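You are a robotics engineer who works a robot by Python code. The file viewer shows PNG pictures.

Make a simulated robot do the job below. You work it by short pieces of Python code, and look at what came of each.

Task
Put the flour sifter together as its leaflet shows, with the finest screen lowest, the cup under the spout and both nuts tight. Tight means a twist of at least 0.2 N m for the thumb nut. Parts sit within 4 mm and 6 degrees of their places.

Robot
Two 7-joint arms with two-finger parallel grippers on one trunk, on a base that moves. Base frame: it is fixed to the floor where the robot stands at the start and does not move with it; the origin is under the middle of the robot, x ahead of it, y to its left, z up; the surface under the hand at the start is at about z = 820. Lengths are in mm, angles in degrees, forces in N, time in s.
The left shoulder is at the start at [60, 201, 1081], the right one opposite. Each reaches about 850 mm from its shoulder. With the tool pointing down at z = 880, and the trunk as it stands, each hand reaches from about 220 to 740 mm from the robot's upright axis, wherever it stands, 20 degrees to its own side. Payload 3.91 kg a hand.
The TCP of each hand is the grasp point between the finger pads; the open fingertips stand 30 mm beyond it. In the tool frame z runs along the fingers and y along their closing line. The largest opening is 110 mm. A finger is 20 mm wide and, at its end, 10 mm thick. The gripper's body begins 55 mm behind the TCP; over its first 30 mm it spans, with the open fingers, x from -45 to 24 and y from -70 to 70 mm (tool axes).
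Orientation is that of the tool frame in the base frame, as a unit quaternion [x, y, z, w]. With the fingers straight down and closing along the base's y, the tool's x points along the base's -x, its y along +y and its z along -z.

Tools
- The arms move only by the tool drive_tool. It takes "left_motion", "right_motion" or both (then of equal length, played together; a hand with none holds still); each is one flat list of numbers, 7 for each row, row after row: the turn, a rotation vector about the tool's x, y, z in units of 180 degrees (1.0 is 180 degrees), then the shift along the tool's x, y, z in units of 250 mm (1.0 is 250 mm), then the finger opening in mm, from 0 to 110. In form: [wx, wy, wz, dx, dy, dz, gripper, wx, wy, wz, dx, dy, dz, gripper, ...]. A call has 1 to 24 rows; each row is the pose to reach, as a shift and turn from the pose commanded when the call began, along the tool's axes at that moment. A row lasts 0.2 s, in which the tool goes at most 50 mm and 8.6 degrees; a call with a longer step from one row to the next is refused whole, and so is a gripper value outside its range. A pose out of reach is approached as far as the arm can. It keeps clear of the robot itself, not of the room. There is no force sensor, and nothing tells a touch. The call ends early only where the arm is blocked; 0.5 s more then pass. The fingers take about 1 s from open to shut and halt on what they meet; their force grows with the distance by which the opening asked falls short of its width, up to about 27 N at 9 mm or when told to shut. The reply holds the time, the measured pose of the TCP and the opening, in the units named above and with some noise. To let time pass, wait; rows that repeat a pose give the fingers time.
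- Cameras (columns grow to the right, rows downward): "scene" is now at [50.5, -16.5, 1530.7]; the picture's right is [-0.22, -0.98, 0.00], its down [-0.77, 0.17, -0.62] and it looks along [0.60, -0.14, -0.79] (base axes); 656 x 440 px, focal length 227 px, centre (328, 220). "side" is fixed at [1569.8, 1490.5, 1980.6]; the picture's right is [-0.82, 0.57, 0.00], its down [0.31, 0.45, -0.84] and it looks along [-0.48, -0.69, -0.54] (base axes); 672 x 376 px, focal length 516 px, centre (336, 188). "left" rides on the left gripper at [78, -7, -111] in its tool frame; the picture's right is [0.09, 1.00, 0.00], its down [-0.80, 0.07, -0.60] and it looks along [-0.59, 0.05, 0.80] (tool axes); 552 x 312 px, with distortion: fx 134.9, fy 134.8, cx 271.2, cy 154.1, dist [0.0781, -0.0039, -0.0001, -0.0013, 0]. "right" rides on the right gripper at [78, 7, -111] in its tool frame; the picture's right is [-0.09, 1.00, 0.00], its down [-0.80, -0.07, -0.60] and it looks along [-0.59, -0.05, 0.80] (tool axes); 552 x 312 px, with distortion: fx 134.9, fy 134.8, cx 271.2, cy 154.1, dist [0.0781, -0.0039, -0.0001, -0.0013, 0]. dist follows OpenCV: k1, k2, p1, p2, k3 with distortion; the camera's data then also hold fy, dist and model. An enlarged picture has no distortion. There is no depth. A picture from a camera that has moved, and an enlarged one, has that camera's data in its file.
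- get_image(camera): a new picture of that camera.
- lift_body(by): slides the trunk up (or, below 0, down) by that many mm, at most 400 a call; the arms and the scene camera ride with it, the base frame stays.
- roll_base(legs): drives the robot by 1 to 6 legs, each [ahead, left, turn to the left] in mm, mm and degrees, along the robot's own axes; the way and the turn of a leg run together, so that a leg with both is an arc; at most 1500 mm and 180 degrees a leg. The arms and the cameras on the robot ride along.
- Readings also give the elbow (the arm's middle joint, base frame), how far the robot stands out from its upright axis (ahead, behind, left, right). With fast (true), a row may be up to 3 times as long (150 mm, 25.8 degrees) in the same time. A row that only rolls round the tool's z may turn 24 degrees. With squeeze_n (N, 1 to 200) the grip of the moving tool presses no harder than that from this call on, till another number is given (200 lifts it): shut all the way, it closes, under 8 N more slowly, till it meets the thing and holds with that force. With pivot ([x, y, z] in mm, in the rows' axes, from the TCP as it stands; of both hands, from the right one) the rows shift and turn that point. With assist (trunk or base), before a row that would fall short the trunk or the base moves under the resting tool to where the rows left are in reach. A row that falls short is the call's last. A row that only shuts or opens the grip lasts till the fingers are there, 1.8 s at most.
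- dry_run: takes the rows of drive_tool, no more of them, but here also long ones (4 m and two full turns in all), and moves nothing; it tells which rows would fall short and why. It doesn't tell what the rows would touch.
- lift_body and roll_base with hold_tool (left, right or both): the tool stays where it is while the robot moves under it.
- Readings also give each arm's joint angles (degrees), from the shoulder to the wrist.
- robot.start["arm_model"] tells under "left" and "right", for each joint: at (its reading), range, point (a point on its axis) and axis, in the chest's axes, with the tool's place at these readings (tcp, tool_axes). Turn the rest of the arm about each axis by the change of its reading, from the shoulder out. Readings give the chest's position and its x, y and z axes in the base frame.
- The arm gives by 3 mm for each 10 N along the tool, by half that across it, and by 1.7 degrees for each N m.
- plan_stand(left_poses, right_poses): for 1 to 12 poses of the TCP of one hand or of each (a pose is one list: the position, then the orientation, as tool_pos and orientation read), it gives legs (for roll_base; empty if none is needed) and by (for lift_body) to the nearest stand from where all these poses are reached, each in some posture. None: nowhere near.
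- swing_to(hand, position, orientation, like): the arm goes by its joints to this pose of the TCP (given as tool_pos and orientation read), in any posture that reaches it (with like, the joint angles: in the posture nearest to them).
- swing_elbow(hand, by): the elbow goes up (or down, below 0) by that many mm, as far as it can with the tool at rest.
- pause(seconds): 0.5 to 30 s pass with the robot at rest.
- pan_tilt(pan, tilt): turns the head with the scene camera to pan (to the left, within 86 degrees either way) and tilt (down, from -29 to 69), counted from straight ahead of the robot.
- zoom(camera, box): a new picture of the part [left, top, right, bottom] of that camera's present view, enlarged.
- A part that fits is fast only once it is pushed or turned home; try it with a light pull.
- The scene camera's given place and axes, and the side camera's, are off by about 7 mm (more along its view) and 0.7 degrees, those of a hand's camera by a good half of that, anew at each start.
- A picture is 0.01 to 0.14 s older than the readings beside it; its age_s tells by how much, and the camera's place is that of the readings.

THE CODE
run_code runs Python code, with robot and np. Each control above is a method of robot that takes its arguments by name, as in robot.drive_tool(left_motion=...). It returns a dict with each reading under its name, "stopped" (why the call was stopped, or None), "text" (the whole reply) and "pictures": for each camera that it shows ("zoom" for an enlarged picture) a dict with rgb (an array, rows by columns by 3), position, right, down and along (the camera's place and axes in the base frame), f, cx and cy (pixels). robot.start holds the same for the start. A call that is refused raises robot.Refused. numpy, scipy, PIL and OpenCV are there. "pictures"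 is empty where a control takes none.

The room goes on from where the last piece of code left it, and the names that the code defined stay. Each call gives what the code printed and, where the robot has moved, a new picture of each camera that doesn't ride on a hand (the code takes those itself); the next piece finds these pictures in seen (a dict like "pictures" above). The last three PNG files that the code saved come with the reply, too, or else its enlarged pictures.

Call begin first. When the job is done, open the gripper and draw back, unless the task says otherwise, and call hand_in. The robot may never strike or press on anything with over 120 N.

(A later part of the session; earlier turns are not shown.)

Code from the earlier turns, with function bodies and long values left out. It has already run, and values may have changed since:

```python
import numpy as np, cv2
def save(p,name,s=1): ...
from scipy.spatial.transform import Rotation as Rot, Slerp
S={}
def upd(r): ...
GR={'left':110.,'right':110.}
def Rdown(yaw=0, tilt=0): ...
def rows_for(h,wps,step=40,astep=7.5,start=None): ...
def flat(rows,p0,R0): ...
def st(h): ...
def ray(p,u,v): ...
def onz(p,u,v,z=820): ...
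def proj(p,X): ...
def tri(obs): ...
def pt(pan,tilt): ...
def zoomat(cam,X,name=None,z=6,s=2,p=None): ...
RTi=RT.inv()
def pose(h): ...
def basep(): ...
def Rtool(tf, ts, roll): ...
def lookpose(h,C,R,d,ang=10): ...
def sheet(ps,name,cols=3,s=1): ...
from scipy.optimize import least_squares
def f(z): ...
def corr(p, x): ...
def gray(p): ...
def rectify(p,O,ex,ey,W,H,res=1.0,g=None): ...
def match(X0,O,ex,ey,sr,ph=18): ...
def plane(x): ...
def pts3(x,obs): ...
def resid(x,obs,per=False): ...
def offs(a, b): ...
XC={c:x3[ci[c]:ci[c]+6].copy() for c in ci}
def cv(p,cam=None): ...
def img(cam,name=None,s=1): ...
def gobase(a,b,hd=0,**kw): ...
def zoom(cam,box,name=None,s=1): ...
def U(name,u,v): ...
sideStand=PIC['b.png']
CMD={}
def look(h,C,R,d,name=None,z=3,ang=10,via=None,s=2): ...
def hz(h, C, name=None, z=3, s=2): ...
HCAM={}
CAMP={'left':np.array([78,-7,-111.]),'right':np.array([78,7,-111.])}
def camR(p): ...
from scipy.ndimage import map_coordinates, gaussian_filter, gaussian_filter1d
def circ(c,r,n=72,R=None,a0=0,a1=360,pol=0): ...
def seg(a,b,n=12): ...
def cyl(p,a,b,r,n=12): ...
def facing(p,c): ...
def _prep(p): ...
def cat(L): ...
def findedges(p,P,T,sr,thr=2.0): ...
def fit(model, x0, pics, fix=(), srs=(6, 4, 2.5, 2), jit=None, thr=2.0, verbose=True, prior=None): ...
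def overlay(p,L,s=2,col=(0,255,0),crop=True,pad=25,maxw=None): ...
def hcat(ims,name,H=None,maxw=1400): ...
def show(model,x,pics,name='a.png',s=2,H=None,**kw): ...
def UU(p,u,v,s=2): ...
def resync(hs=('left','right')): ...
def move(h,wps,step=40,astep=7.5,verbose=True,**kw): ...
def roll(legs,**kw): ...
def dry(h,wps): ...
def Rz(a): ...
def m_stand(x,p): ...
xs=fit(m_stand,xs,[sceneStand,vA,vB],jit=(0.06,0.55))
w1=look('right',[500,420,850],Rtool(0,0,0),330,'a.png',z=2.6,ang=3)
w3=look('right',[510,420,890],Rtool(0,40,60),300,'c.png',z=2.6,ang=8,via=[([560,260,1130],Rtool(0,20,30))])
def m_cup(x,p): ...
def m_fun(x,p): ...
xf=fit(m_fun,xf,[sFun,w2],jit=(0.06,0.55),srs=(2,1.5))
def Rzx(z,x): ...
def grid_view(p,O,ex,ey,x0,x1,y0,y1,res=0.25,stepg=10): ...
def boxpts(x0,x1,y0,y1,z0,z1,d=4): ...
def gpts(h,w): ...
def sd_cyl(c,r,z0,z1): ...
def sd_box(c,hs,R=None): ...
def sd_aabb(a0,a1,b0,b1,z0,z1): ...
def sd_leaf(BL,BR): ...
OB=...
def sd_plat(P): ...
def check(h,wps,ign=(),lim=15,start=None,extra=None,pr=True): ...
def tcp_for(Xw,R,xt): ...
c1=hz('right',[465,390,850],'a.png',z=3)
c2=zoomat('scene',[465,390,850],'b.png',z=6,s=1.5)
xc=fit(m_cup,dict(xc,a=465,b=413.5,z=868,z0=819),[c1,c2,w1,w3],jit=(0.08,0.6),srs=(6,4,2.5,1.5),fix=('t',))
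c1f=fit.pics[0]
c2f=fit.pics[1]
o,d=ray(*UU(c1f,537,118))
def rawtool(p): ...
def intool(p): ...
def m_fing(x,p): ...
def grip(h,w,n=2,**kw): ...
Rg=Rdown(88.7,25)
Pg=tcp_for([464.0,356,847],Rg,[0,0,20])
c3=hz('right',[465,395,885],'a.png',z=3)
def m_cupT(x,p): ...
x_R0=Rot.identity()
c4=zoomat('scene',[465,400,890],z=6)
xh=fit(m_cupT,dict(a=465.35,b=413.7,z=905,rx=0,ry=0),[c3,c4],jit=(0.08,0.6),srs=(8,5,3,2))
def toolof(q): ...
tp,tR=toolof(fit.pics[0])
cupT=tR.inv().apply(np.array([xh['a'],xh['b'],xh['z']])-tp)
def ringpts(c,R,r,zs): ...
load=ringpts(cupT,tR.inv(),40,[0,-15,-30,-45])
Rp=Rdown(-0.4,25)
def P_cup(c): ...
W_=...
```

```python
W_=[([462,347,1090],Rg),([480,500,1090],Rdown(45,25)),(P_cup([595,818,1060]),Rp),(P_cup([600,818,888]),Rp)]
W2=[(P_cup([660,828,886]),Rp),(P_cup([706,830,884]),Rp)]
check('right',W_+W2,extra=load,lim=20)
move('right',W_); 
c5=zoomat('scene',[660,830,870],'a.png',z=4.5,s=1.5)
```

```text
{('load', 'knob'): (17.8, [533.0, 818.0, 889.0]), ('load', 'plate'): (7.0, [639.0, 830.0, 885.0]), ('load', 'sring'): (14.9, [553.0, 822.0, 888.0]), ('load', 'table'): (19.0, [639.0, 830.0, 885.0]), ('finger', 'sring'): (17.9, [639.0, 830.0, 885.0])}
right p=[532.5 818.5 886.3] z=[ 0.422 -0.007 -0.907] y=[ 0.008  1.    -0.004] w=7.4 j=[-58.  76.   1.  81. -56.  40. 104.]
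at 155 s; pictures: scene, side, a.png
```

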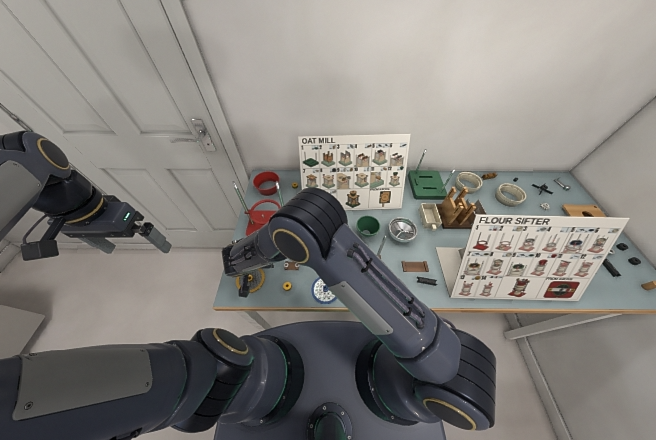

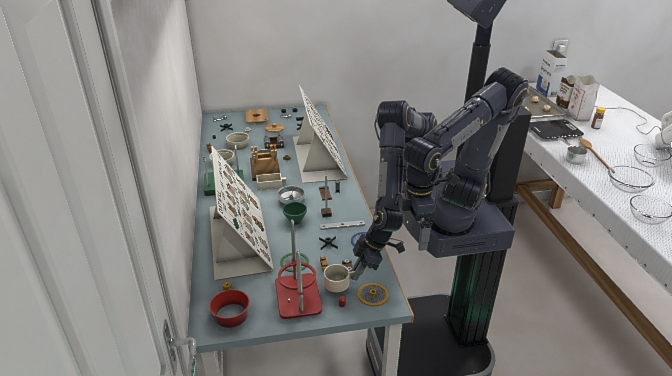

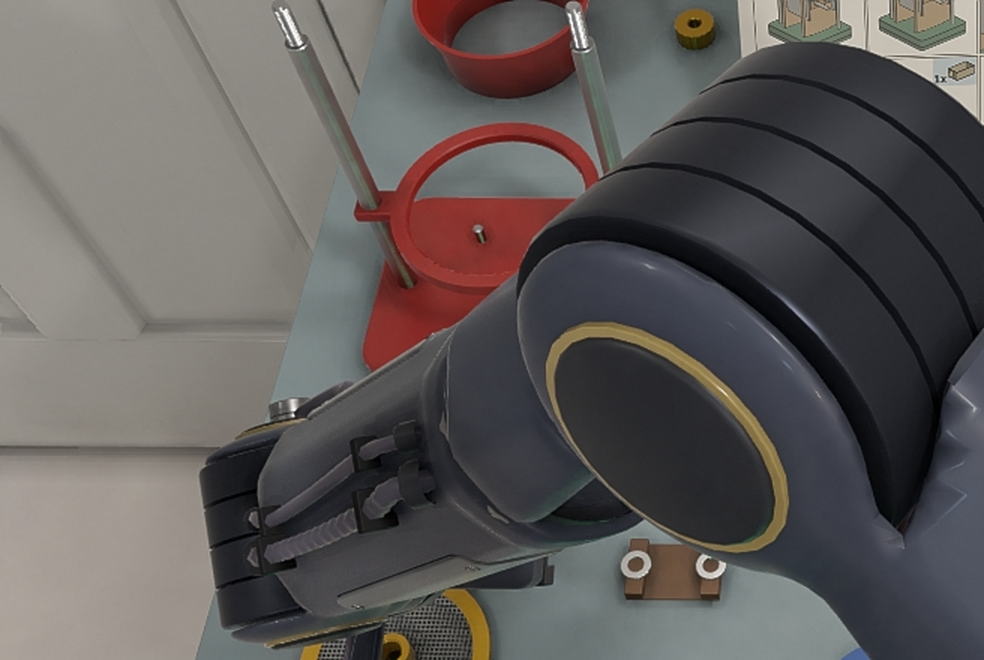

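```python
# side camera calibration from known points
pts=[((720.3,900.1,1063.9),(627,287)),((719.3,760.4,1063.9),(585,81)),((720.3,900.1,1036.7),(628,338)),((719.3,760.4,1036.7),(589,131)),((751.1,860.8,844),(563,618)),((454.7,602.8,832.5),(1077,200)),((583.8,595.2,840.9),(831,211)),((513,500.3,829.4),(927,107)),((443.7,502.4,829.2),(1053,95))]
def rs(x): 
    q=corr(sideStand,x); return np.r_[(proj(q,np.array([a for a,b in pts]))-(np.array([b for a,b in pts])+.5)/2+.5).ravel(),x[3:]/8,x[:3]/0.015]
s=least_squares(rs,np.zeros(6),x_scale='jac'); XC['side']=s.x; print(np.degrees(s.x[:3]),s.x[3:],np.round(s.fun[:18],1))
move('right',W2,step=20)
c6=zoomat('side',[715,830,930],'a.png',z=4)
def m_sc(x,p): return m_stand(xs,p)+m_cupT(x,p)
xh=fit(m_sc,dict(a=706,b=830,z=884,rx=0,ry=0),[c6],jit=(0.08,0.6),srs=(6,4,2),fix=('rx','ry','b'))
show(m_sc,xh,fit.pics,'a.png',s=3)
```

```text
[-0.2047516  -0.00903853 -0.12347525] [11.15302552 -2.55988692  5.06268505] [-0.7 -0.7  0.9  0.3  0.1 -0.4  0.3  0.1  0.7  0.6 -0.4  2.  -0.8  0.3
  0.1 -1.2 -0.3 -1. ]
right p=[638.5 829.9 883.7] z=[ 0.422 -0.005 -0.907] y=[ 0.008  1.    -0.002] w=7.4 j=[-47.  84.   3.  60. -53.  46.  84.]
{'a': 703.46, 'b': 830, 'z': 883.67, 'rx': 0, 'ry': 0} | inl ['303/408'] med [0.21]
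at 157 s; pictures: scene, side, a.png
```

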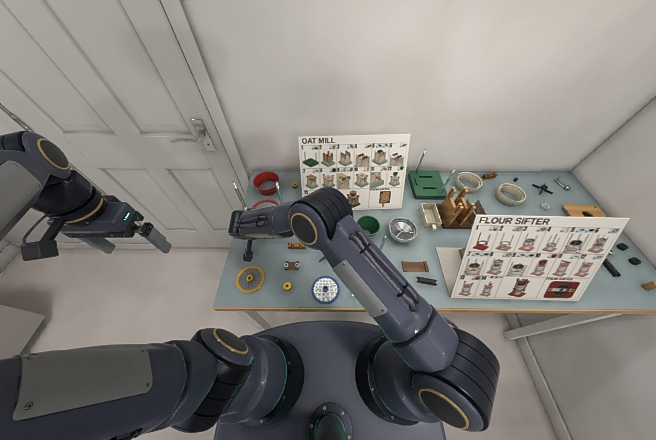

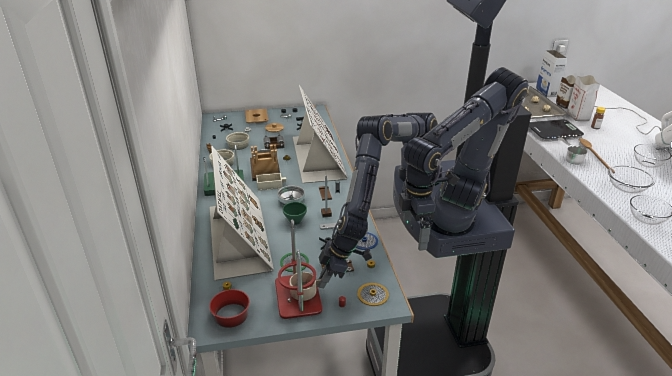

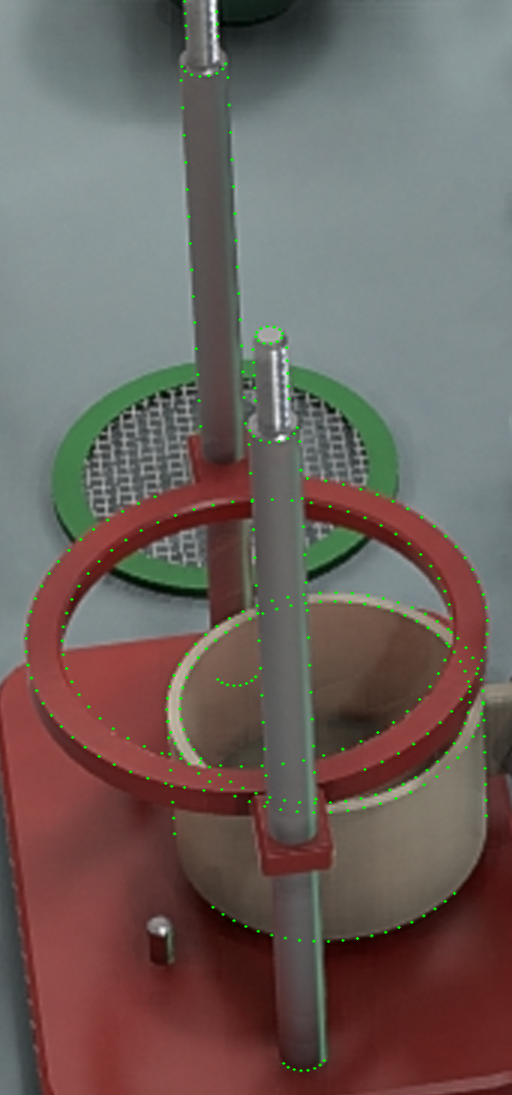

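```python
def rel(h,d,dR=None,piv=None,**kw):
    p,R=CMD[h]; p=p+np.array(d,float)
    if dR is not None:
        if piv is not None: p=np.array(piv)+np.array(d,float)+dR.apply(CMD[h][0]-piv)
        R=dR*R
    return move(h,[(p,R)],**kw)
rel('right',[15,0,-5],step=6)
c6=zoomat('side',[715,830,930],z=4); c7=hz('right',[720,830,850],z=2.2)
def m_plate(x,p):
    c=np.array([xs['a'],xs['b'],0]); R=Rz(xs['yaw']); L=[]
    for sg in(1,-1): L+=cyl(p,c+R.apply([0,sg*70,836]),c+R.apply([0,sg*70,900]),5.85,14)
    return L
def m_sc(x,p): return (m_stand(xs,p) if p['cam']=='side' else m_plate(x,p))+m_cupT(x,p)
xh=fit(m_sc,dict(a=718.5,b=830,z=878.7,rx=0,ry=0),[c6,c7],jit=(0.08,0.6),srs=(6,4,2),fix=('rx','ry'))
show(m_sc,xh,fit.pics,'a.png',s=2,H=500)
```

```text
right p=[653.  830.7 880.1] z=[ 0.422 -0.004 -0.907] y=[ 0.006  1.    -0.002] w=7.4 j=[-46.  85.   4.  57. -52.  46.  82.]
{'a': 717.84, 'b': 829.82, 'z': 880.44, 'rx': 0, 'ry': 0} | inl ['284/408', '94/212'] med [0.22 0.45]
at 158 s; pictures: scene, side, a.png
```

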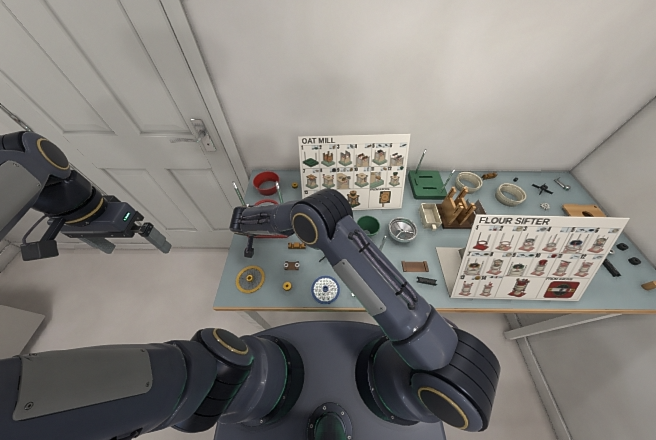

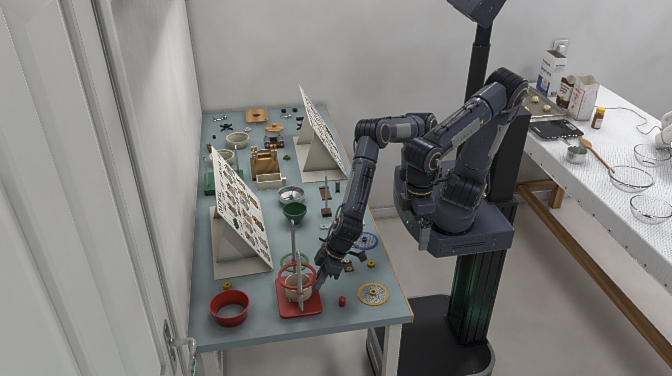

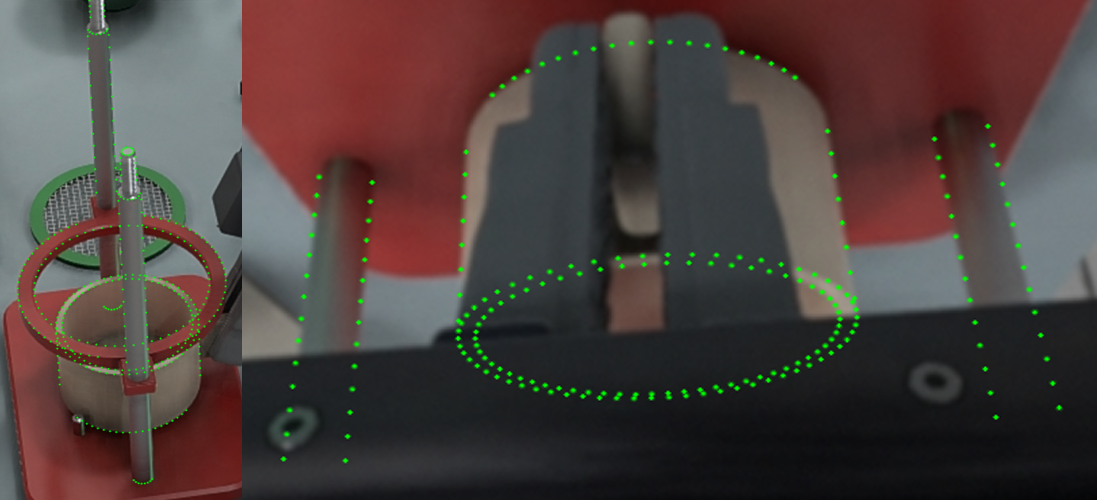

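```python
rel('right',[1.8,0.4,-4.3],step=3)
grip('right',30,3)
p,R=CMD['right']
W_=[(p+[-30,0,25],R),(p+[-70,-10,130],R),([520,600,1130],Rdown(0,10)),([600,330,1130],Rdown(0,0),110)]
check('right',W_,ign=('plate',)); move('right',W_)
c6=zoomat('side',[715,830,930],z=4); c7=zoomat('scene',[720,830,930],z=6)
def m_sc(x,p): return m_stand(xs,p)+m_cupT(x,p)
xh=fit(m_sc,dict(a=719.8,b=830.2,z=876.5,rx=0,ry=0),[c6,c7],jit=(0.08,0.6),srs=(6,4,2),fix=('rx','ry'))
show(m_sc,xh,fit.pics,'a.png',s=2,H=560)
print(np.round(fit.J*[57.3,57.3,57.3,1,1,1],2))
OB['cup']=sd_cyl((720,830),40,820,877); OB['handle']=sd_aabb(655,680,825,835,842,874)
```

```text
right p=[654.6 829.6 879. ] z=[ 0.429 -0.005 -0.903] y=[ 0.008  1.    -0.002] w=7.4 j=[-46.  86.   3.  56. -52.  46.  82.]
right width 30.2 dev [-0.4 -0.4 -1. ]
{('finger', 'sring'): (12.2, [648.0, 831.0, 882.0])}
right p=[ 599.1  330.5 1131.1] z=[ 0.003 -0.004 -1.   ] y=[ 0.004  1.    -0.004] w=110.0 j=[  4.  18.   8.  95. -24.  70.  12.]
{'a': 720.65, 'b': 830.05, 'z': 879.17, 'rx': 0, 'ry': 0} | inl ['293/408', '293/408'] med [0.2  0.19]
[[-0.02  0.23  0.01 -5.82  0.16  2.08]
 [-0.02 -0.   -0.02 -0.21  0.34 -0.03]]
at 165 s; pictures: scene, side, a.png
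```

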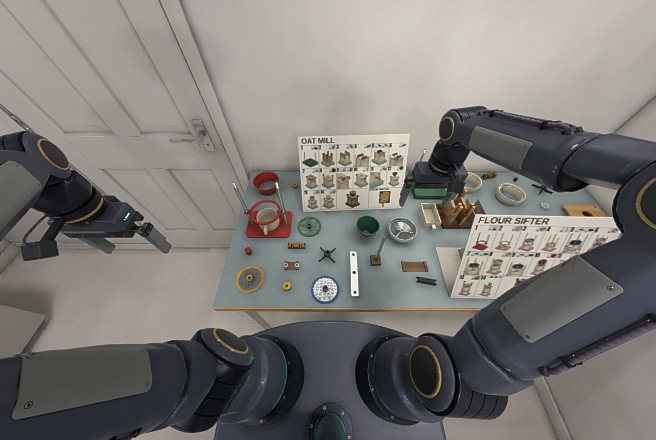

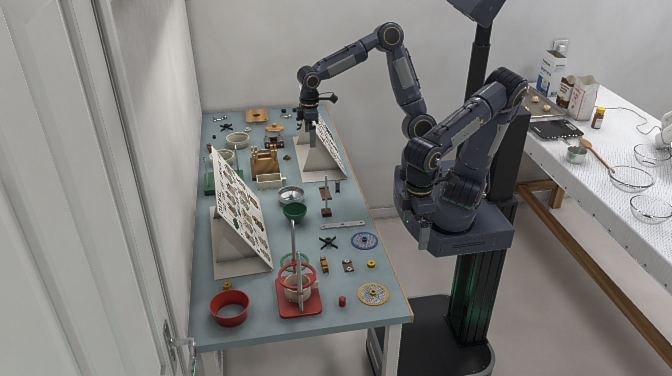

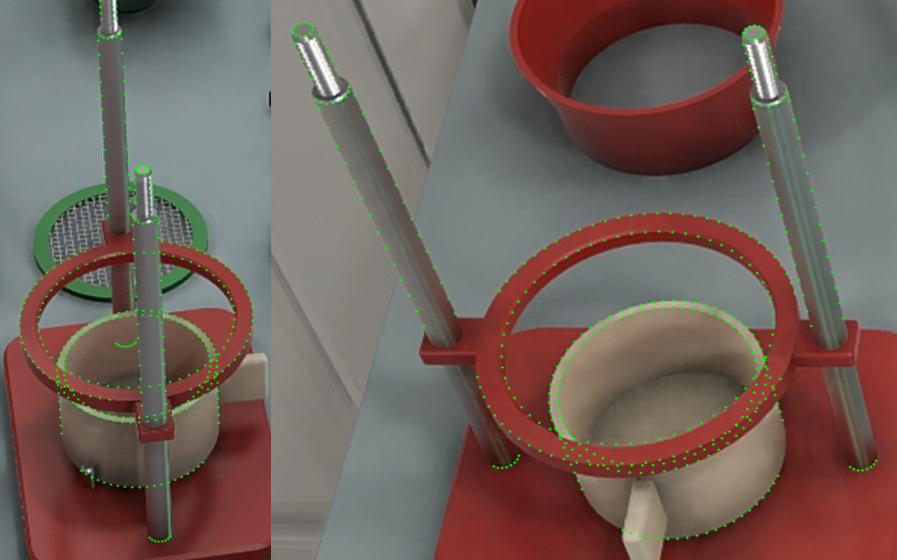

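```python
gobase(215,620)
c7=zoomat('scene',[720,830,930],z=6)
xs2=fit(m_stand,xs,[c7],fix=[k for k in xs if k not in('a','b','yaw')],srs=(8,5,3,2))
Rg=Rdown(73)
W_=[([660,320,1050],Rg,110),([677.6,306.5,935],Rg)]
check('right',W_+[([677.6,306.5,872],Rg)],ign=('funnel',),lim=25); print(dry('right',W_+[([677.6,306.5,872],Rg),([677,306,1130],Rg),([720,830,1140],Rdown(50)),([720,830,945],Rdown(50))]))
move('right',W_)
f1=hz('right',[677.6,306.5,850],z=3)
fixF=[k for k in xf if k not in('a','b')]
xf1=fit(m_fun,xf,[f1],fix=fixF,srs=(8,5,3,2))
show(m_fun,xf1,[f1],'a.png',s=2,pad=80)
print('cmd',CMD['right'][0],'read',pose('right')[0],'cam',toolof(f1)[0])
```

```text
base [ 2.164e+02  6.180e+02 -2.000e-01] None [498.0, 287.0, 478.0, 386.0]
{'a': 720.85, 'b': 830.09, 'yaw': -0.38, 'zr': 910.78, 'ri': 48.67, 'ro': 57.72, 'd': 69.78, 'zs': 1036.65, 'zt': 1063.89, 'rp': 5.82, 'rt': 3.84, 'rt2': 3.04, 'zb': 832.91} | inl ['192/252'] med [0.19]
{('finger', 'table'): (22.0, [678.0, 306.0, 872.0])}
every row is in reach
right p=[679.2 307.9 933. ] z=[-0.004  0.001 -1.   ] y=[-0.956  0.293  0.004] w=110.0 j=[ 21.  38.   9. 100. -38.  44. -59.]
{'a': 677.49, 'b': 305.78, 'z': 857.1, 'ro': 52.18, 't': 3.12, 'zh': 847.85, 'rh': 8.1, 'rb': 4.95, 'zs': 848.25, 'rs': 44.7, 'zc': 842.11} | inl ['137/202'] med [0.32]
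cmd [677.6 306.5 935. ] read [679.23226064 307.88185413 933.        ] cam [680.29555683 308.83572819 933.92736643]
at 170 s; pictures: scene, side, a.png
```

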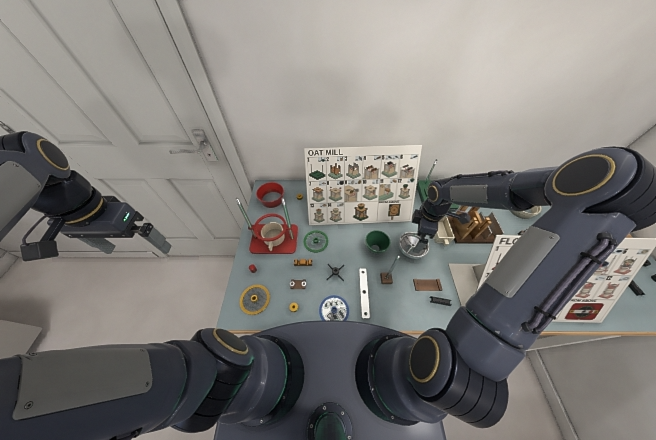

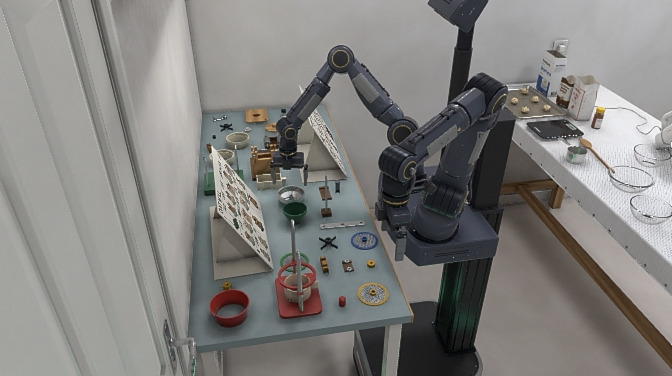

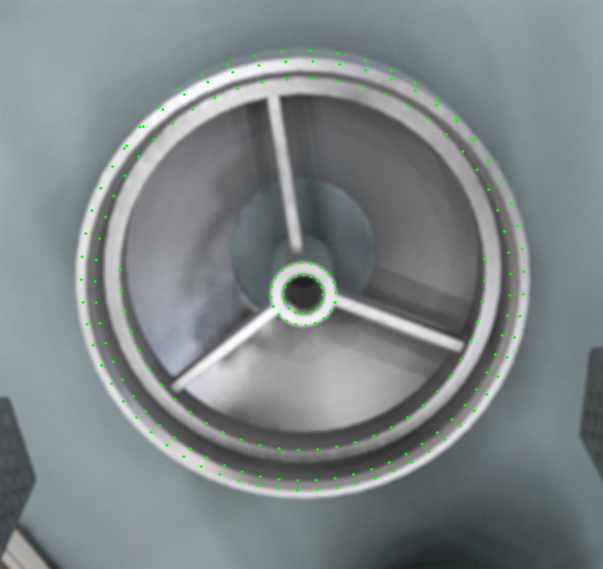

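```python
def err(pic,Xw,xt):
    tp,tR=toolof(pic); return np.array(Xw,float)-(tp+tR.apply(xt))
d=err(f1,[xf1['a'],xf1['b'],866],[0,0,30]); print(d); rel('right',d,step=20)
f2=hz('right',[677.6,306.5,855],z=2.4)
def m_funZ(x,p):
    y=dict(xf); y['a']=x['a'];y['b']=x['b']
    for k in('z','zh','zs','zc'): y[k]=xf[k]+x['dz']
    return m_fun(y,p)[:5]
xf2=fit(m_funZ,dict(a=xf1['a'],b=xf1['b'],dz=0),[f2],srs=(6,4,2))
show(m_funZ,xf2,[f2],'a.png',s=2,pad=80)
print(err(f2,[xf2['a'],xf2['b'],857.1+xf2['dz']],[0,0,30]))
```

```text
[ -2.71193995  -3.10409206 -37.92754564]
right p=[673.7 305.5 896.9] z=[-0.004  0.001 -1.   ] y=[-0.956  0.293  0.004] w=110.0 j=[ 22.  42.   7. 100. -40.  39. -58.]
{'a': 677.44, 'b': 305.7, 'dz': 0.18} | inl ['137/186'] med [0.29]
[ 2.35752501 -0.40323143 -9.31011668]
at 170 s; pictures: scene, side, a.png
```

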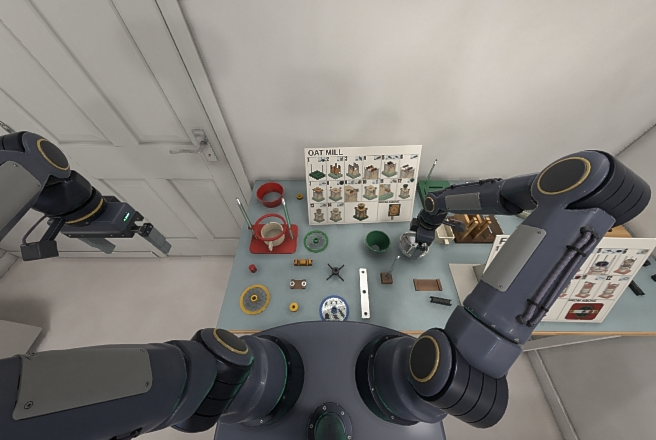

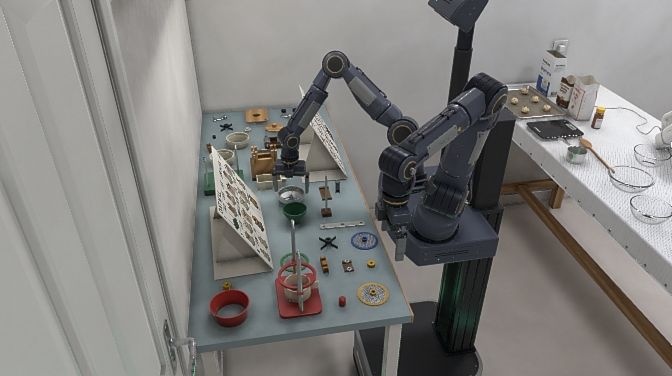

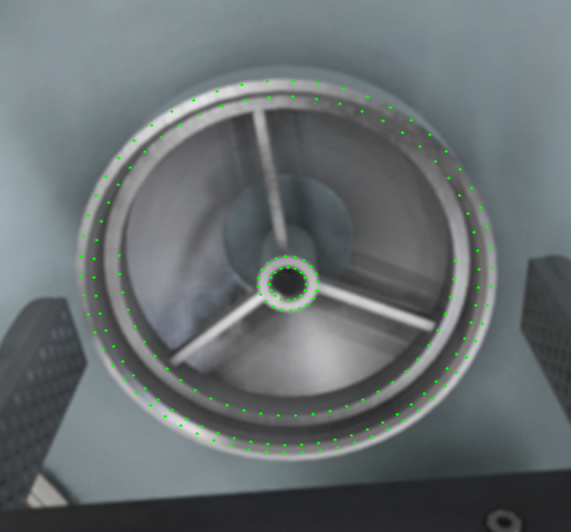

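```python
def rep(tag):
    f=hz('right',[677.6,306.5,855],z=2.4); x=fit(m_funZ,dict(a=677.44,b=305.7,dz=0.18),[f],srs=(3,2),verbose=False)
    tp=toolof(f)[0]; tv=tp-(np.array([x['a'],x['b'],x['dz']])-[677.44,305.7,0.18])
    print(tag,'vis',np.round(tv-CMD['right'][0],2),'cam',np.round(tp-CMD['right'][0],2),'read',np.round(pose('right')[0]-CMD['right'][0],2),S['chest position'][2],S['time_s'])
    return f
rep('now'); upd(robot.pause(seconds=1.5)); rep('pause')
for d in ([1,0,0],[1,0,0],[1,0,0],[-1,0,0],[-1,0,0],[0,1,0],[0,1,0],[0,-1,0],[0,-1,0],[0,0,10],[0,0,-10],[0,0,30],[0,0,-30],[1,0,0]):
    rel('right',d,verbose=False); f=rep(str(d))
upd(robot.pause(seconds=1.5)); f=rep('pause'); save(f,'a.png',0.3)
```

```text
now vis [ 0.26  2.69 -0.49] cam [ 0.27  2.68 -0.48] read [-1.15  2.07 -0.17] 1141.6 170.5
pause vis [ 0.4   2.76 -0.07] cam [ 0.45  2.82 -0.09] read [-0.97  2.15  0.23] 1141.5 172.0
[1, 0, 0] vis [0.79 2.59 0.47] cam [1.09 2.42 0.47] read [ 0.61  1.76 -0.67] 1141.5 172.5
[1, 0, 0] vis [0.78 2.44 0.78] cam [0.67 2.66 1.22] read [0.11 1.87 0.23] 1141.5 173.0
[1, 0, 0] vis [0.75 1.29 1.14] cam [0.64 1.81 1.36] read [1.42 0.59 0.63] 1141.6 173.5
[-1, 0, 0] vis [0.49 1.54 0.3 ] cam [-0.78  1.74  0.59] read [0.87 1.87 0.23] 1141.5 174.0
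[-1, 0, 0] vis [1.59 1.4  0.36] cam [0.21 1.58 0.69] read [1.86 1.65 0.33] 1141.5 174.3
[0, 1, 0] vis [1.59 0.31 0.59] cam [0.28 0.47 0.89] read [1.99 0.6  0.43] 1141.5 174.6
[0, 1, 0] vis [ 2.47  0.56 -0.08] cam [ 1.86  1.41 -0.03] read [ 1.81  0.5  -0.27] 1141.5 175.3
[0, -1, 0] vis [1.56 0.01 0.92] cam [ 2.36 -0.26  0.89] read [1.56 0.08 0.73] 1141.5 176.0
[0, -1, 0] vis [0.48 1.15 1.09] cam [2.24 1.56 0.34] read [0.51 1.49 0.83] 1141.6 176.4
[0, 0, 10] vis [0.42 0.3  0.68] cam [1.27 1.1  1.64] read [-0.1  -0.85  0.13] 1141.5 177.0
[0, 0, -10] vis [0.97 0.25 1.39] cam [1.49 0.76 2.02] read [1.47 0.06 1.63] 1141.5 177.6
[0, 0, 30] vis [ 1.24 -1.29  3.11] cam [ 1.37 -0.84  2.69] read [ 0.14 -1.4   2.83] 1141.5 178.2
[0, 0, -30] vis [ 3.39 -1.49  1.93] cam [ 3.96 -1.5   2.37] read [ 3.57 -1.75  0.93] 1140.0 178.8
[1, 0, 0] vis [ 2.99 -1.63  1.62] cam [ 4.18 -1.94  1.89] read [ 3.33 -1.74  1.73] 1139.9 179.2
pause vis [ 2.87 -1.59  1.79] cam [ 4.01 -1.94  2.1 ] read [ 3.24 -1.78  1.93] 1139.9 180.7
at 181 s; pictures: scene, side, a.png
```

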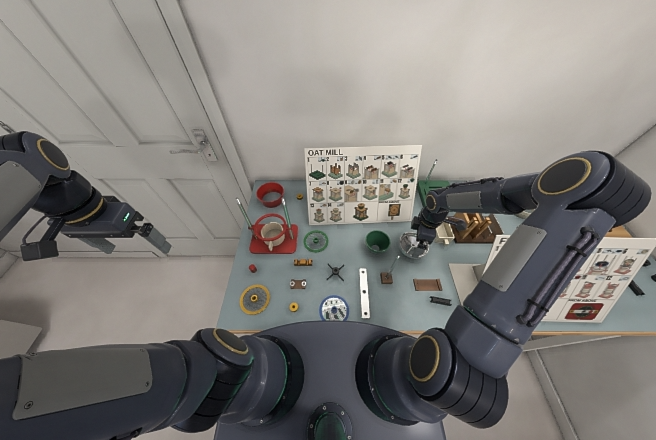

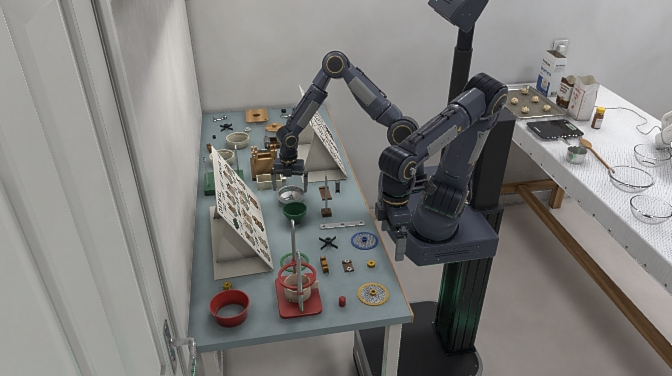

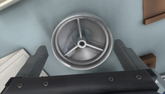

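```python
def vis():
    f=hz('right',[677.6,306.5,855],z=2.4); x=fit(m_funZ,dict(a=677.44,b=305.7,dz=0.18),[f],srs=(4,2),verbose=False)
    return toolof(f)[0]-(np.array([x['a'],x['b'],x['dz']])-[677.44,305.7,0.18])-CMD['right'][0],f
rel('right',[0,0,8],verbose=False)
for name,dz,stp in(('zero',0,40),('0.2mm',0.2,40),('1mm',1,40),('5mm 1row',5,40),('5mm 5rows',5,1.001)):
    e,f=vis(); D=[];t0=S['time_s']
    for i in range(8):
        rel('right',[0,0,dz*(1 if i%2==0 else -1)],verbose=False,step=stp); e2,f=vis(); D.append(e2-e); e=e2
    D=np.array(D); print(name,'rms step',np.round(np.sqrt((D**2).mean(0)),2),'dt',round((S['time_s']-t0)/8,2),'last',np.round(e,1))
save(f,'a.png',0.3)
```

```text
zero rms step [0.1  0.04 0.02] dt 0.3 last [ 2.7 -0.6  1.3]
0.2mm rms step [0.74 0.48 0.53] dt 0.46 last [ 1.9 -0.1  0.6]
1mm rms step [0.42 0.45 0.45] dt 0.5 last [ 1.2 -0.5  0.9]
5mm 1row rms step [0.46 0.44 0.66] dt 0.54 last [0.3 0.7 1. ]
5mm 5rows rms step [0.7  0.68 1.13] dt 1.26 last [ 1.7 -0.3  1.6]
at 206 s; pictures: scene, side, a.png
```

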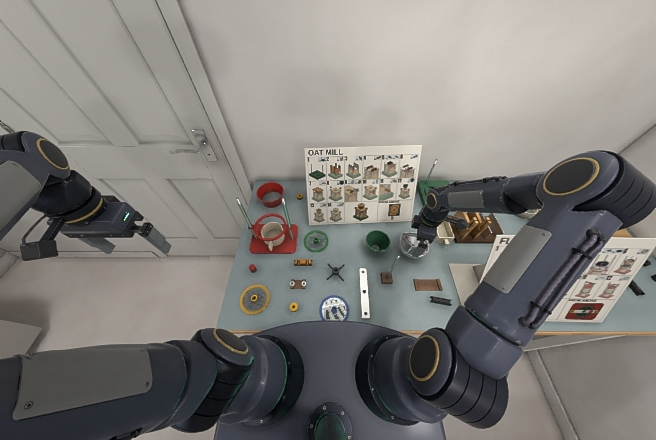

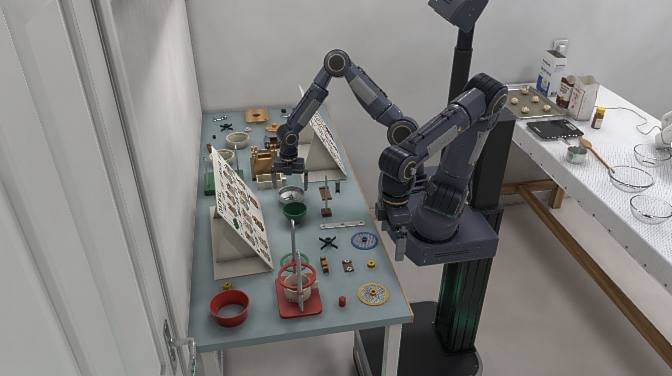

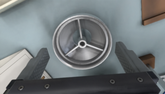

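```python
xq=dict(a=677.44,b=305.7,dz=0.18)
for i in range(8):
    f=hz('right',[677.6,306.5,855],z=2.4); xq=fit(m_funZ,xq,[f],srs=(4,2),verbose=False)
    d=err(f,[xq['a'],xq['b'],857.1+xq['dz']+4],[0,0,30]); print(np.round(d,2))
    if np.abs(d[:2]).max()<0.6 and abs(d[2])<2: break
    rel('right',d,verbose=False)
rel('right',[0,0,d[2]-4-12.0],verbose=False)
f=hz('right',[677.6,306.5,855],z=2.2); xq=fit(m_funZ,xq,[f],srs=(4,2))
print(np.round(err(f,[xq['a'],xq['b'],857.1+xq['dz']],[0,0,30]),2))
grip('right',0,3)
f=hz('right',[677.6,306.5,855],z=2.2); xq=fit(m_funZ,xq,[f],srs=(4,2))
print(np.round(err(f,[xq['a'],xq['b'],857.1+xq['dz']],[0,0,30]),2))
show(m_funZ,xq,[f],'a.png',s=2,pad=80)
```

```text
[ -1.08   2.62 -15.37]
[ 0.78 -1.15  1.73]
[-0.1   0.17 -1.21]
{'a': 678.97, 'b': 304.69, 'dz': 0.06} | inl ['130/186'] med [0.26]
[-1.1   0.5  11.57]
right width 103.4 dev [0.7 0.5 0.6]
{'a': 678.87, 'b': 305.99, 'dz': -0.19} | inl ['129/186'] med [0.29]
[-0.09  0.49 11.74]
at 209 s; pictures: scene, side, a.png
```

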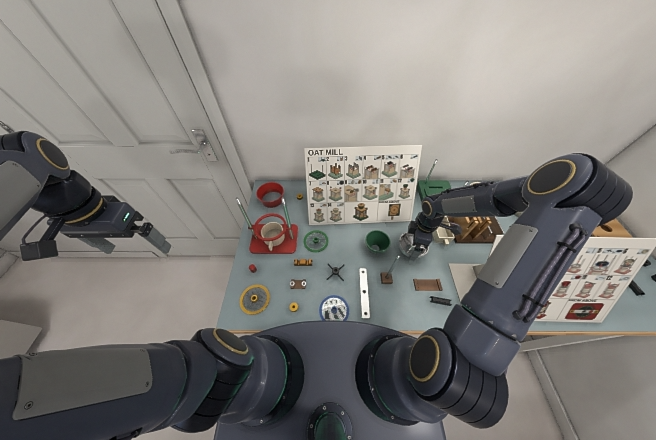

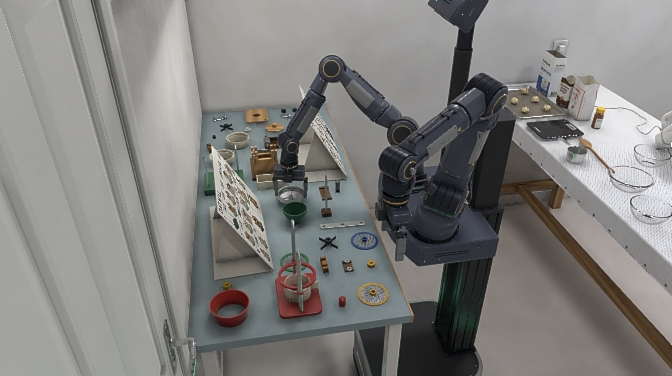

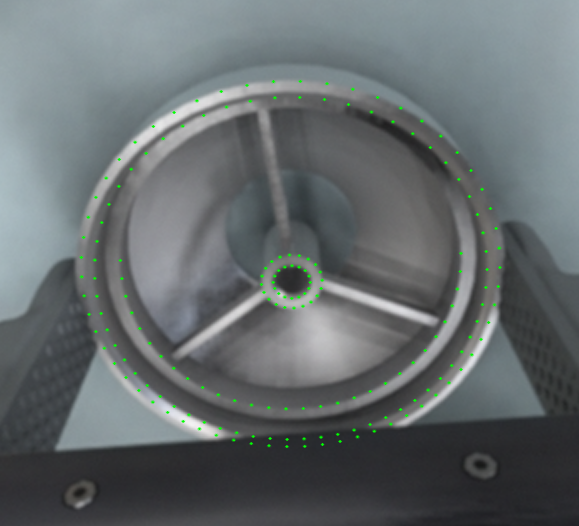

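```python
G=gray(f2); ang=np.arange(0,120,1.); sc_=[]
for t in ang:
    P=np.array([[xf2['a']+r*np.cos(np.radians(t+k*120)),xf2['b']+r*np.sin(np.radians(t+k*120)),845] for r in range(18,40,2) for k in range(3)])
    uv=proj(f2,P); sc_.append(map_coordinates(G,[uv[:,1],uv[:,0]],order=1).mean())
rib=ang[np.argmax(sc_)]; print('rib',rib)
tp,tR=toolof(f); funT=tR.inv().apply(np.array([xq['a'],xq['b'],857.1+xq['dz']])-tp); print(funT)
load=ringpts(funT,tR.inv(),52.3,[0,-8,-15]); load=np.concatenate([load,ringpts(funT,tR.inv(),24,[-37])])
del OB['funnel']
Rp=Rdown(73-rib-0.4); SCx=np.array([720.3,830.2,0])
def Pf(c,R=None): return np.array(c,float)-(R or Rp).apply(funT)
W_=[(CMD['right'][0]+[0,0,60],Rg),([665,320,1120],Rg),(Pf([690,600,1125]),Rp),(Pf(SCx+[0,0,1115]),Rp),(Pf(SCx+[0,0,1000]),Rp)]
check('right',W_+[(Pf(SCx+[0,0,926]),Rp)],extra=load,ign=('sring',))
def obspose(h,C,yaw,elev,d,ang=12,roll_=0):
    # camera at distance d from C, looking along heading yaw, elev degrees downward
    R=Rdown(yaw,90-elev-ang)
    return lookpose(h,C,R,d,ang),R
Po,Ro=obspose('left',[720,830,930],-60,12,290); print(Po,Po-Ro.apply([0,0,205]))
WL=[([520,1060,1150],Rdown(-40,30)),(Po,Ro)]
check('left',WL,lim=30); print(dry('left',WL))
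```

```text
rib 17.0
[-0.40060848  0.29878493 18.26120211]
{('load', 'table'): (10.8, [677.0, 305.0, 886.0]), ('load', 'postL'): (11.6, [720.0, 830.0, 1087.0]), ('load', 'postR'): (11.6, [720.0, 830.0, 944.0]), ('load', 'cup'): (11.8, [720.0, 830.0, 944.0])}
[ 650.7952777   963.86609515 1016.40316865] [ 557.15686829 1126.05257778 1099.78418048]
clear
every row is in reach
at 209 s; pictures: scene, side
```

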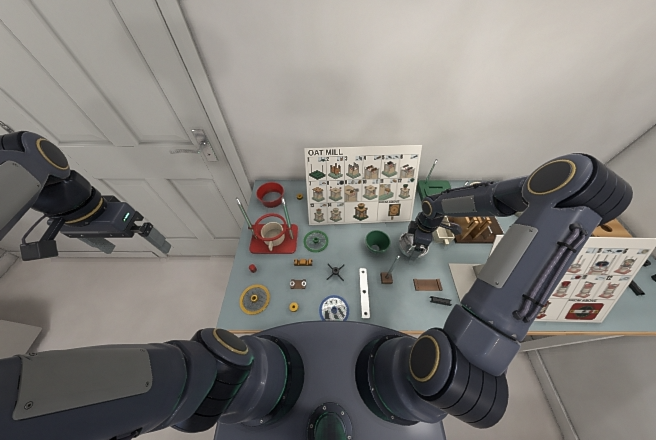

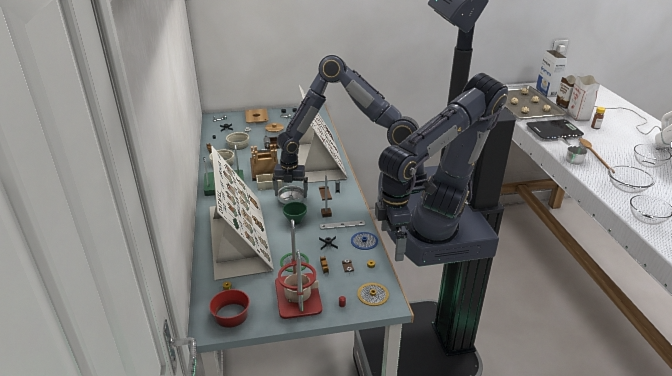

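```python
move('left',WL); print(RTi.apply(S['left_elbow']))
move('right',W_[:4]); print(RTi.apply(S['right_elbow']))
move('right',[(Pf(SCx+[0,0,965]),Rp)],step=25)
o1=hz('left',[720,830,935],'a.png',z=3.2); o2=hz('right',[720,830,950],z=2.2); o3=zoomat('side',[720,830,950],z=4)
hcat([o2['rgb'],o3['rgb']],'b.png')
```

```text
left p=[ 653.2  966.  1019.5] z=[ 0.457 -0.79  -0.408] y=[0.867 0.499 0.004] w=110.1 j=[  51.   33.    5.  100.   51.   67. -142.]
[ 391.63609745 1053.35444043 1356.2       ]
right p=[ 723.6  830.7 1132.6] z=[ 0.  0. -1.] y=[-0.825  0.564  0.   ] w=103.4 j=[-42.  76.  18.  23. -31.  98.  -7.]
[ 518.08101021  595.1335286  1294.6       ]
right p=[718.7 829.2 984. ] z=[ 0.  0. -1.] y=[-0.824  0.566  0.   ] w=103.4 j=[-36.  79.  18.  44. -33.  76.  -0.]
at 219 s; pictures: scene, side, a.png, b.png
```

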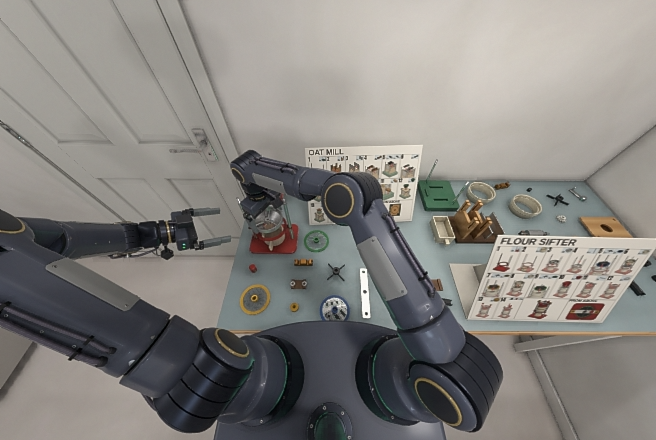

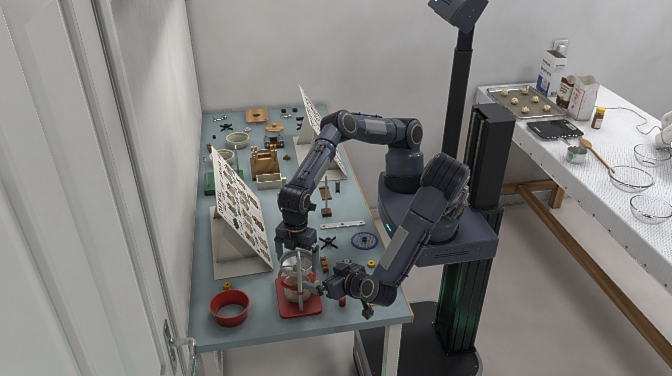

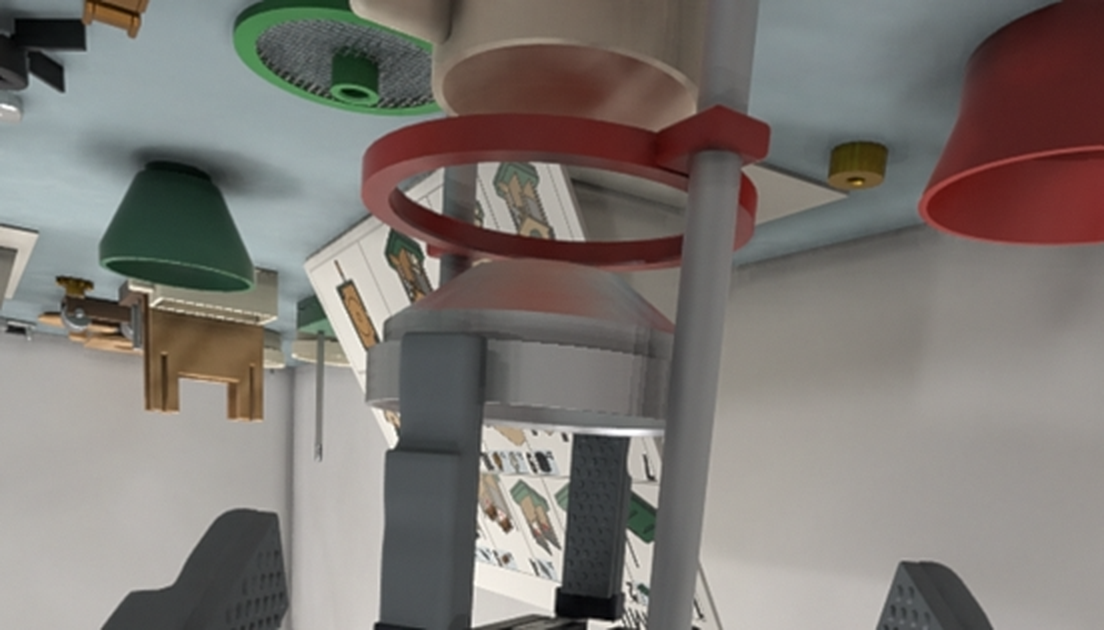

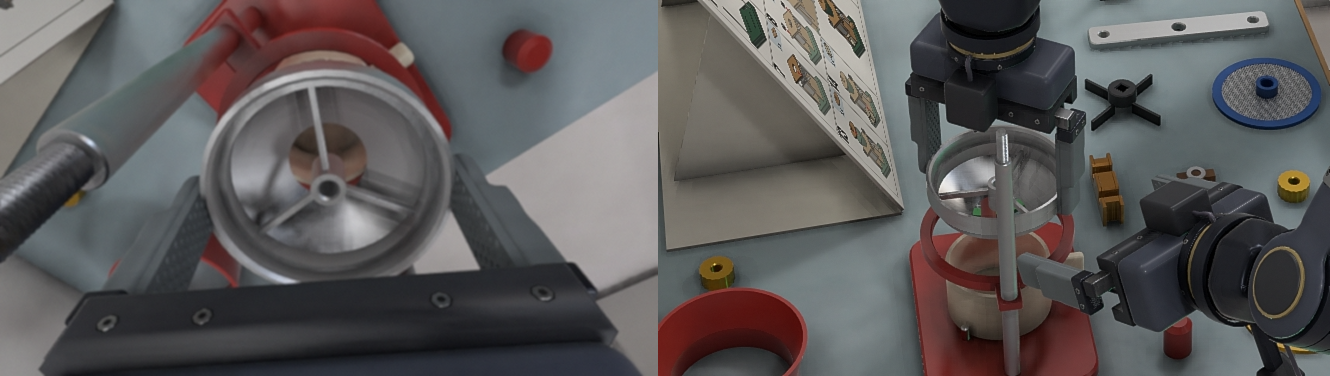

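```python
xs=dict(xs,a=720.3,b=830.2,yaw=-0.4,zb=834)
def Rxy(x): return Rot.from_rotvec(np.radians([x.get('rx',0),x.get('ry',0),0]))
def loc(p,c,R):
    f=R.inv().apply(p['position']-c); return np.degrees(np.arctan2(f[1],f[0])),np.degrees(np.arctan2(f[2],np.hypot(f[0],f[1])))
def m_funH(x,p):
    R=Rxy(x); c=np.array([x['a'],x['b'],x['z']]); f,el=loc(p,c,R); D=lambda z:c+R.apply([0,0,z])
    L=[circ(c,52.2,60,R)]
    if el>20: L+=[circ(D(-9.2),8.1,20,R),circ(D(-9.2),4.95,14,R),circ(D(-8.9),44.7,24,R,a0=f+100,a1=f+260)]
    if el<50: L+=[circ(D(-15),52.2,24,R,a0=f-80,a1=f+80)]+cyl(p,D(-2),D(-13),52.2,5)
    return L
def m_sf(x,p): return m_stand(xs,p)+m_funH(x,p)
xh=fit(m_sf,dict(a=719.5,b=829.7,z=965.5,rx=0,ry=0),[o1,o2,o3],jit=(0.08,0.7),srs=(8,5,3,2))
show(m_sf,xh,fit.pics,'a.png',s=2,H=500)
print(np.round(fit.J*[57.3,57.3,57.3,1,1,1],2))
```

```text
{'a': 717.98, 'b': 829.84, 'z': 967.57, 'rx': 0.09, 'ry': -0.27} | inl ['132/346', '141/370', '177/404'] med [0.33 0.65 0.52]
[[ 0.04 -0.02 -0.   -0.5  -0.11  1.3 ]
 [-0.04  0.01  0.08  0.98 -0.76  0.04]
 [ 0.21  0.12 -0.1  -3.84  5.16  1.66]]
at 219 s; pictures: a.png
```

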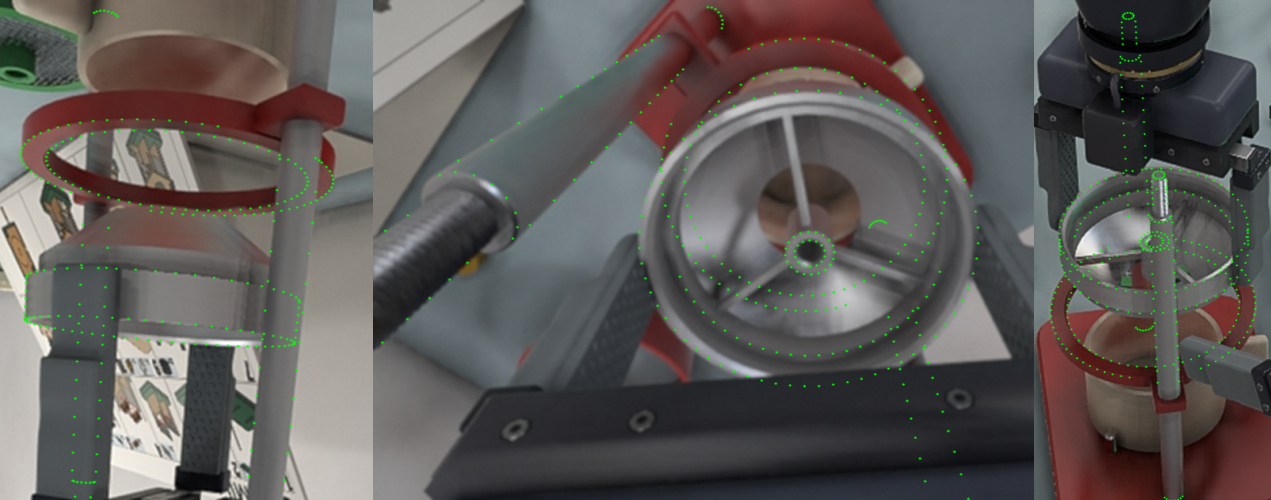

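```python
def sd_grip(h,tp,tR,w):
    sg=-7 if h=='left' else 7
    B=[([0,s*(w/2+5),15],[10.3,5.3,15.3]) for s in(1,-1)]+[([0,s*(w/2+7),-28],[10.5,7.3,28.5]) for s in(1,-1)]+[([0,0,-79],[24.5,55,24.5]),([-35,0,-80],[11,20,22]),([0,0,-180],[36,36,78])]
    Ri=tR.inv()
    def f(P):
        Q=Ri.apply(P-tp); o=1e9
        for c,hs in B: o=np.minimum(o,(np.abs(Q-c)-hs).max(1))
        return o
    return f
def sd_tube(c,ri,ro,z0,z1,R=None):
    def f(P):
        Q=P-np.array(c,float)
        if R is not None: Q=R.inv().apply(Q)
        r=np.hypot(Q[:,0],Q[:,1]); return np.maximum(np.maximum(r-ro,ri-r if ri>0 else -1e9),np.maximum(z0-Q[:,2],Q[:,2]-z1))
    return f
def hands_occ(p):
    L=[]
    for h,(tp,tR,w) in p.get('hands',{}).items():
        if h==p['cam']: tp,tR=toolof(p); L.append(sd_grip(h,tp,tR,w))
        else:
            g=sd_grip(h,tp,tR,w); L.append(lambda P,g=g:g(P)-1.0)
    return L
_cv=cv
def cv(p,cam=None):
    q=_cv(p,cam); q['hands']={h:(*pose(h),S[h+'_width']) for h in('left','right')}; return q
def visible(p,P,occ):
    d=p['position']-P; D=np.linalg.norm(d,axis=1,keepdims=True); d=d/D
    t=np.r_[np.arange(1.5,40,1.0),np.arange(40,260,2.0)]
    Q=(P[:,None]+d[:,None]*np.minimum(t[None,:,None],D[:,None]-12)).reshape(-1,3); v=np.ones(len(P),bool)
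    for f in occ: v&=(f(Q).reshape(len(P),-1)>-0.45).all(1)
    return v&(((P-p['position'])@p['along'])>15)
_fe=findedges; OCC=[None]
def findedges(p,P,T,sr,thr=2.0):
    e,n,ok=_fe(p,P,T,sr,thr)
    occ=hands_occ(p)+(OCC[0](findedges.x) if OCC[0] else [])
    if occ and ok.any(): ok[ok]=visible(p,P[ok],occ)
    return e,n,ok
_fit=fit
def fitv(model,x0,pics,occ=None,srs=(6,4,2.5,2),**kw):
    OCC[0]=occ; findedges.x=x0
    try: x=fit(model,x0,pics,srs=srs,**kw)
    finally: OCC[0]=None
    fitv.last=(model,x,fit.pics,occ); return x
def showv(name='a.png',s=2,H=460,pad=25,around=None,rad=60,flip=True):
    model,x,pics,occ=fitv.last; ims=[]
    for p in pics:
        P,T=cat(model(x,p)); v=visible(p,P,hands_occ(p)+(occ(x) if occ else []))
        im=overlay(p,[(P[v],T[v])],s,pad=pad,crop=around is None)
        if around is not None:
            uv=(proj(p,around)[0]+.5)*s; r=int(rad*p['f']/((np.array(around)-p['position'])@p['along'])*s)
            im=im[max(0,int(uv[1])-r):int(uv[1])+r,max(0,int(uv[0])-r):int(uv[0])+r]
        if flip and p['down'][2]>0.2: im=im[::-1,::-1]
        ims.append(np.ascontiguousarray(im))
    hcat(ims,name,H)
def occ_stand():
    c=np.array([xs['a'],xs['b'],0]);R=Rz(xs['yaw'])
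    return [sd_tube(c+R.apply([0,sg*69.8,0]),0,5.9,834,1036.7) for sg in(1,-1)]+[sd_tube(c+R.apply([0,sg*69.8,0]),0,3.9,1036,1063.5) for sg in(1,-1)]+[sd_tube(c,48.7,57.7,902.8,910.8)]+[sd_box(c+R.apply([0,sg*67,906.8]),[9,12,4],R) for sg in(1,-1)]
def occ_f(x):
    c=[x['a'],x['b'],x['z']]; return occ_stand()+[sd_tube(c,49,52.2,-15,0),sd_tube(c,45,48,-23,-9),sd_tube(c,25,46,-30,-20)]
def jshow(): print(np.round(fit.J*[57.3,57.3,57.3,1,1,1],2).tolist())
def views3(C,zl=3.2,zr=2.2,zs=4): return [hz('left',C,z=zl),hz('right',C,z=zr),zoomat('side',C,z=zs)]
rel('right',[2.3,0.4,-31],verbose=False)
xh=fitv(m_sf,dict(a=720.3,b=830.2,z=936.6,rx=0,ry=0),views3([720,830,935]),occ_f,jit=(0.08,0.7),srs=(8,5,3,2)); jshow()
showv()
```

```text
{'a': 721.2, 'b': 832.29, 'z': 936.85, 'rx': -0.37, 'ry': 0.29} | inl ['91/346', '71/370', '110/404'] med [0.32 0.77 0.56]
[[0.02, -0.03, -0.05, -0.67, 0.34, 0.41], [-0.09, 0.05, 0.01, 0.51, 1.7, -0.7], [-0.05, 0.12, 0.04, -3.18, -0.55, 1.44]]
at 220 s; pictures: scene, side, a.png
```

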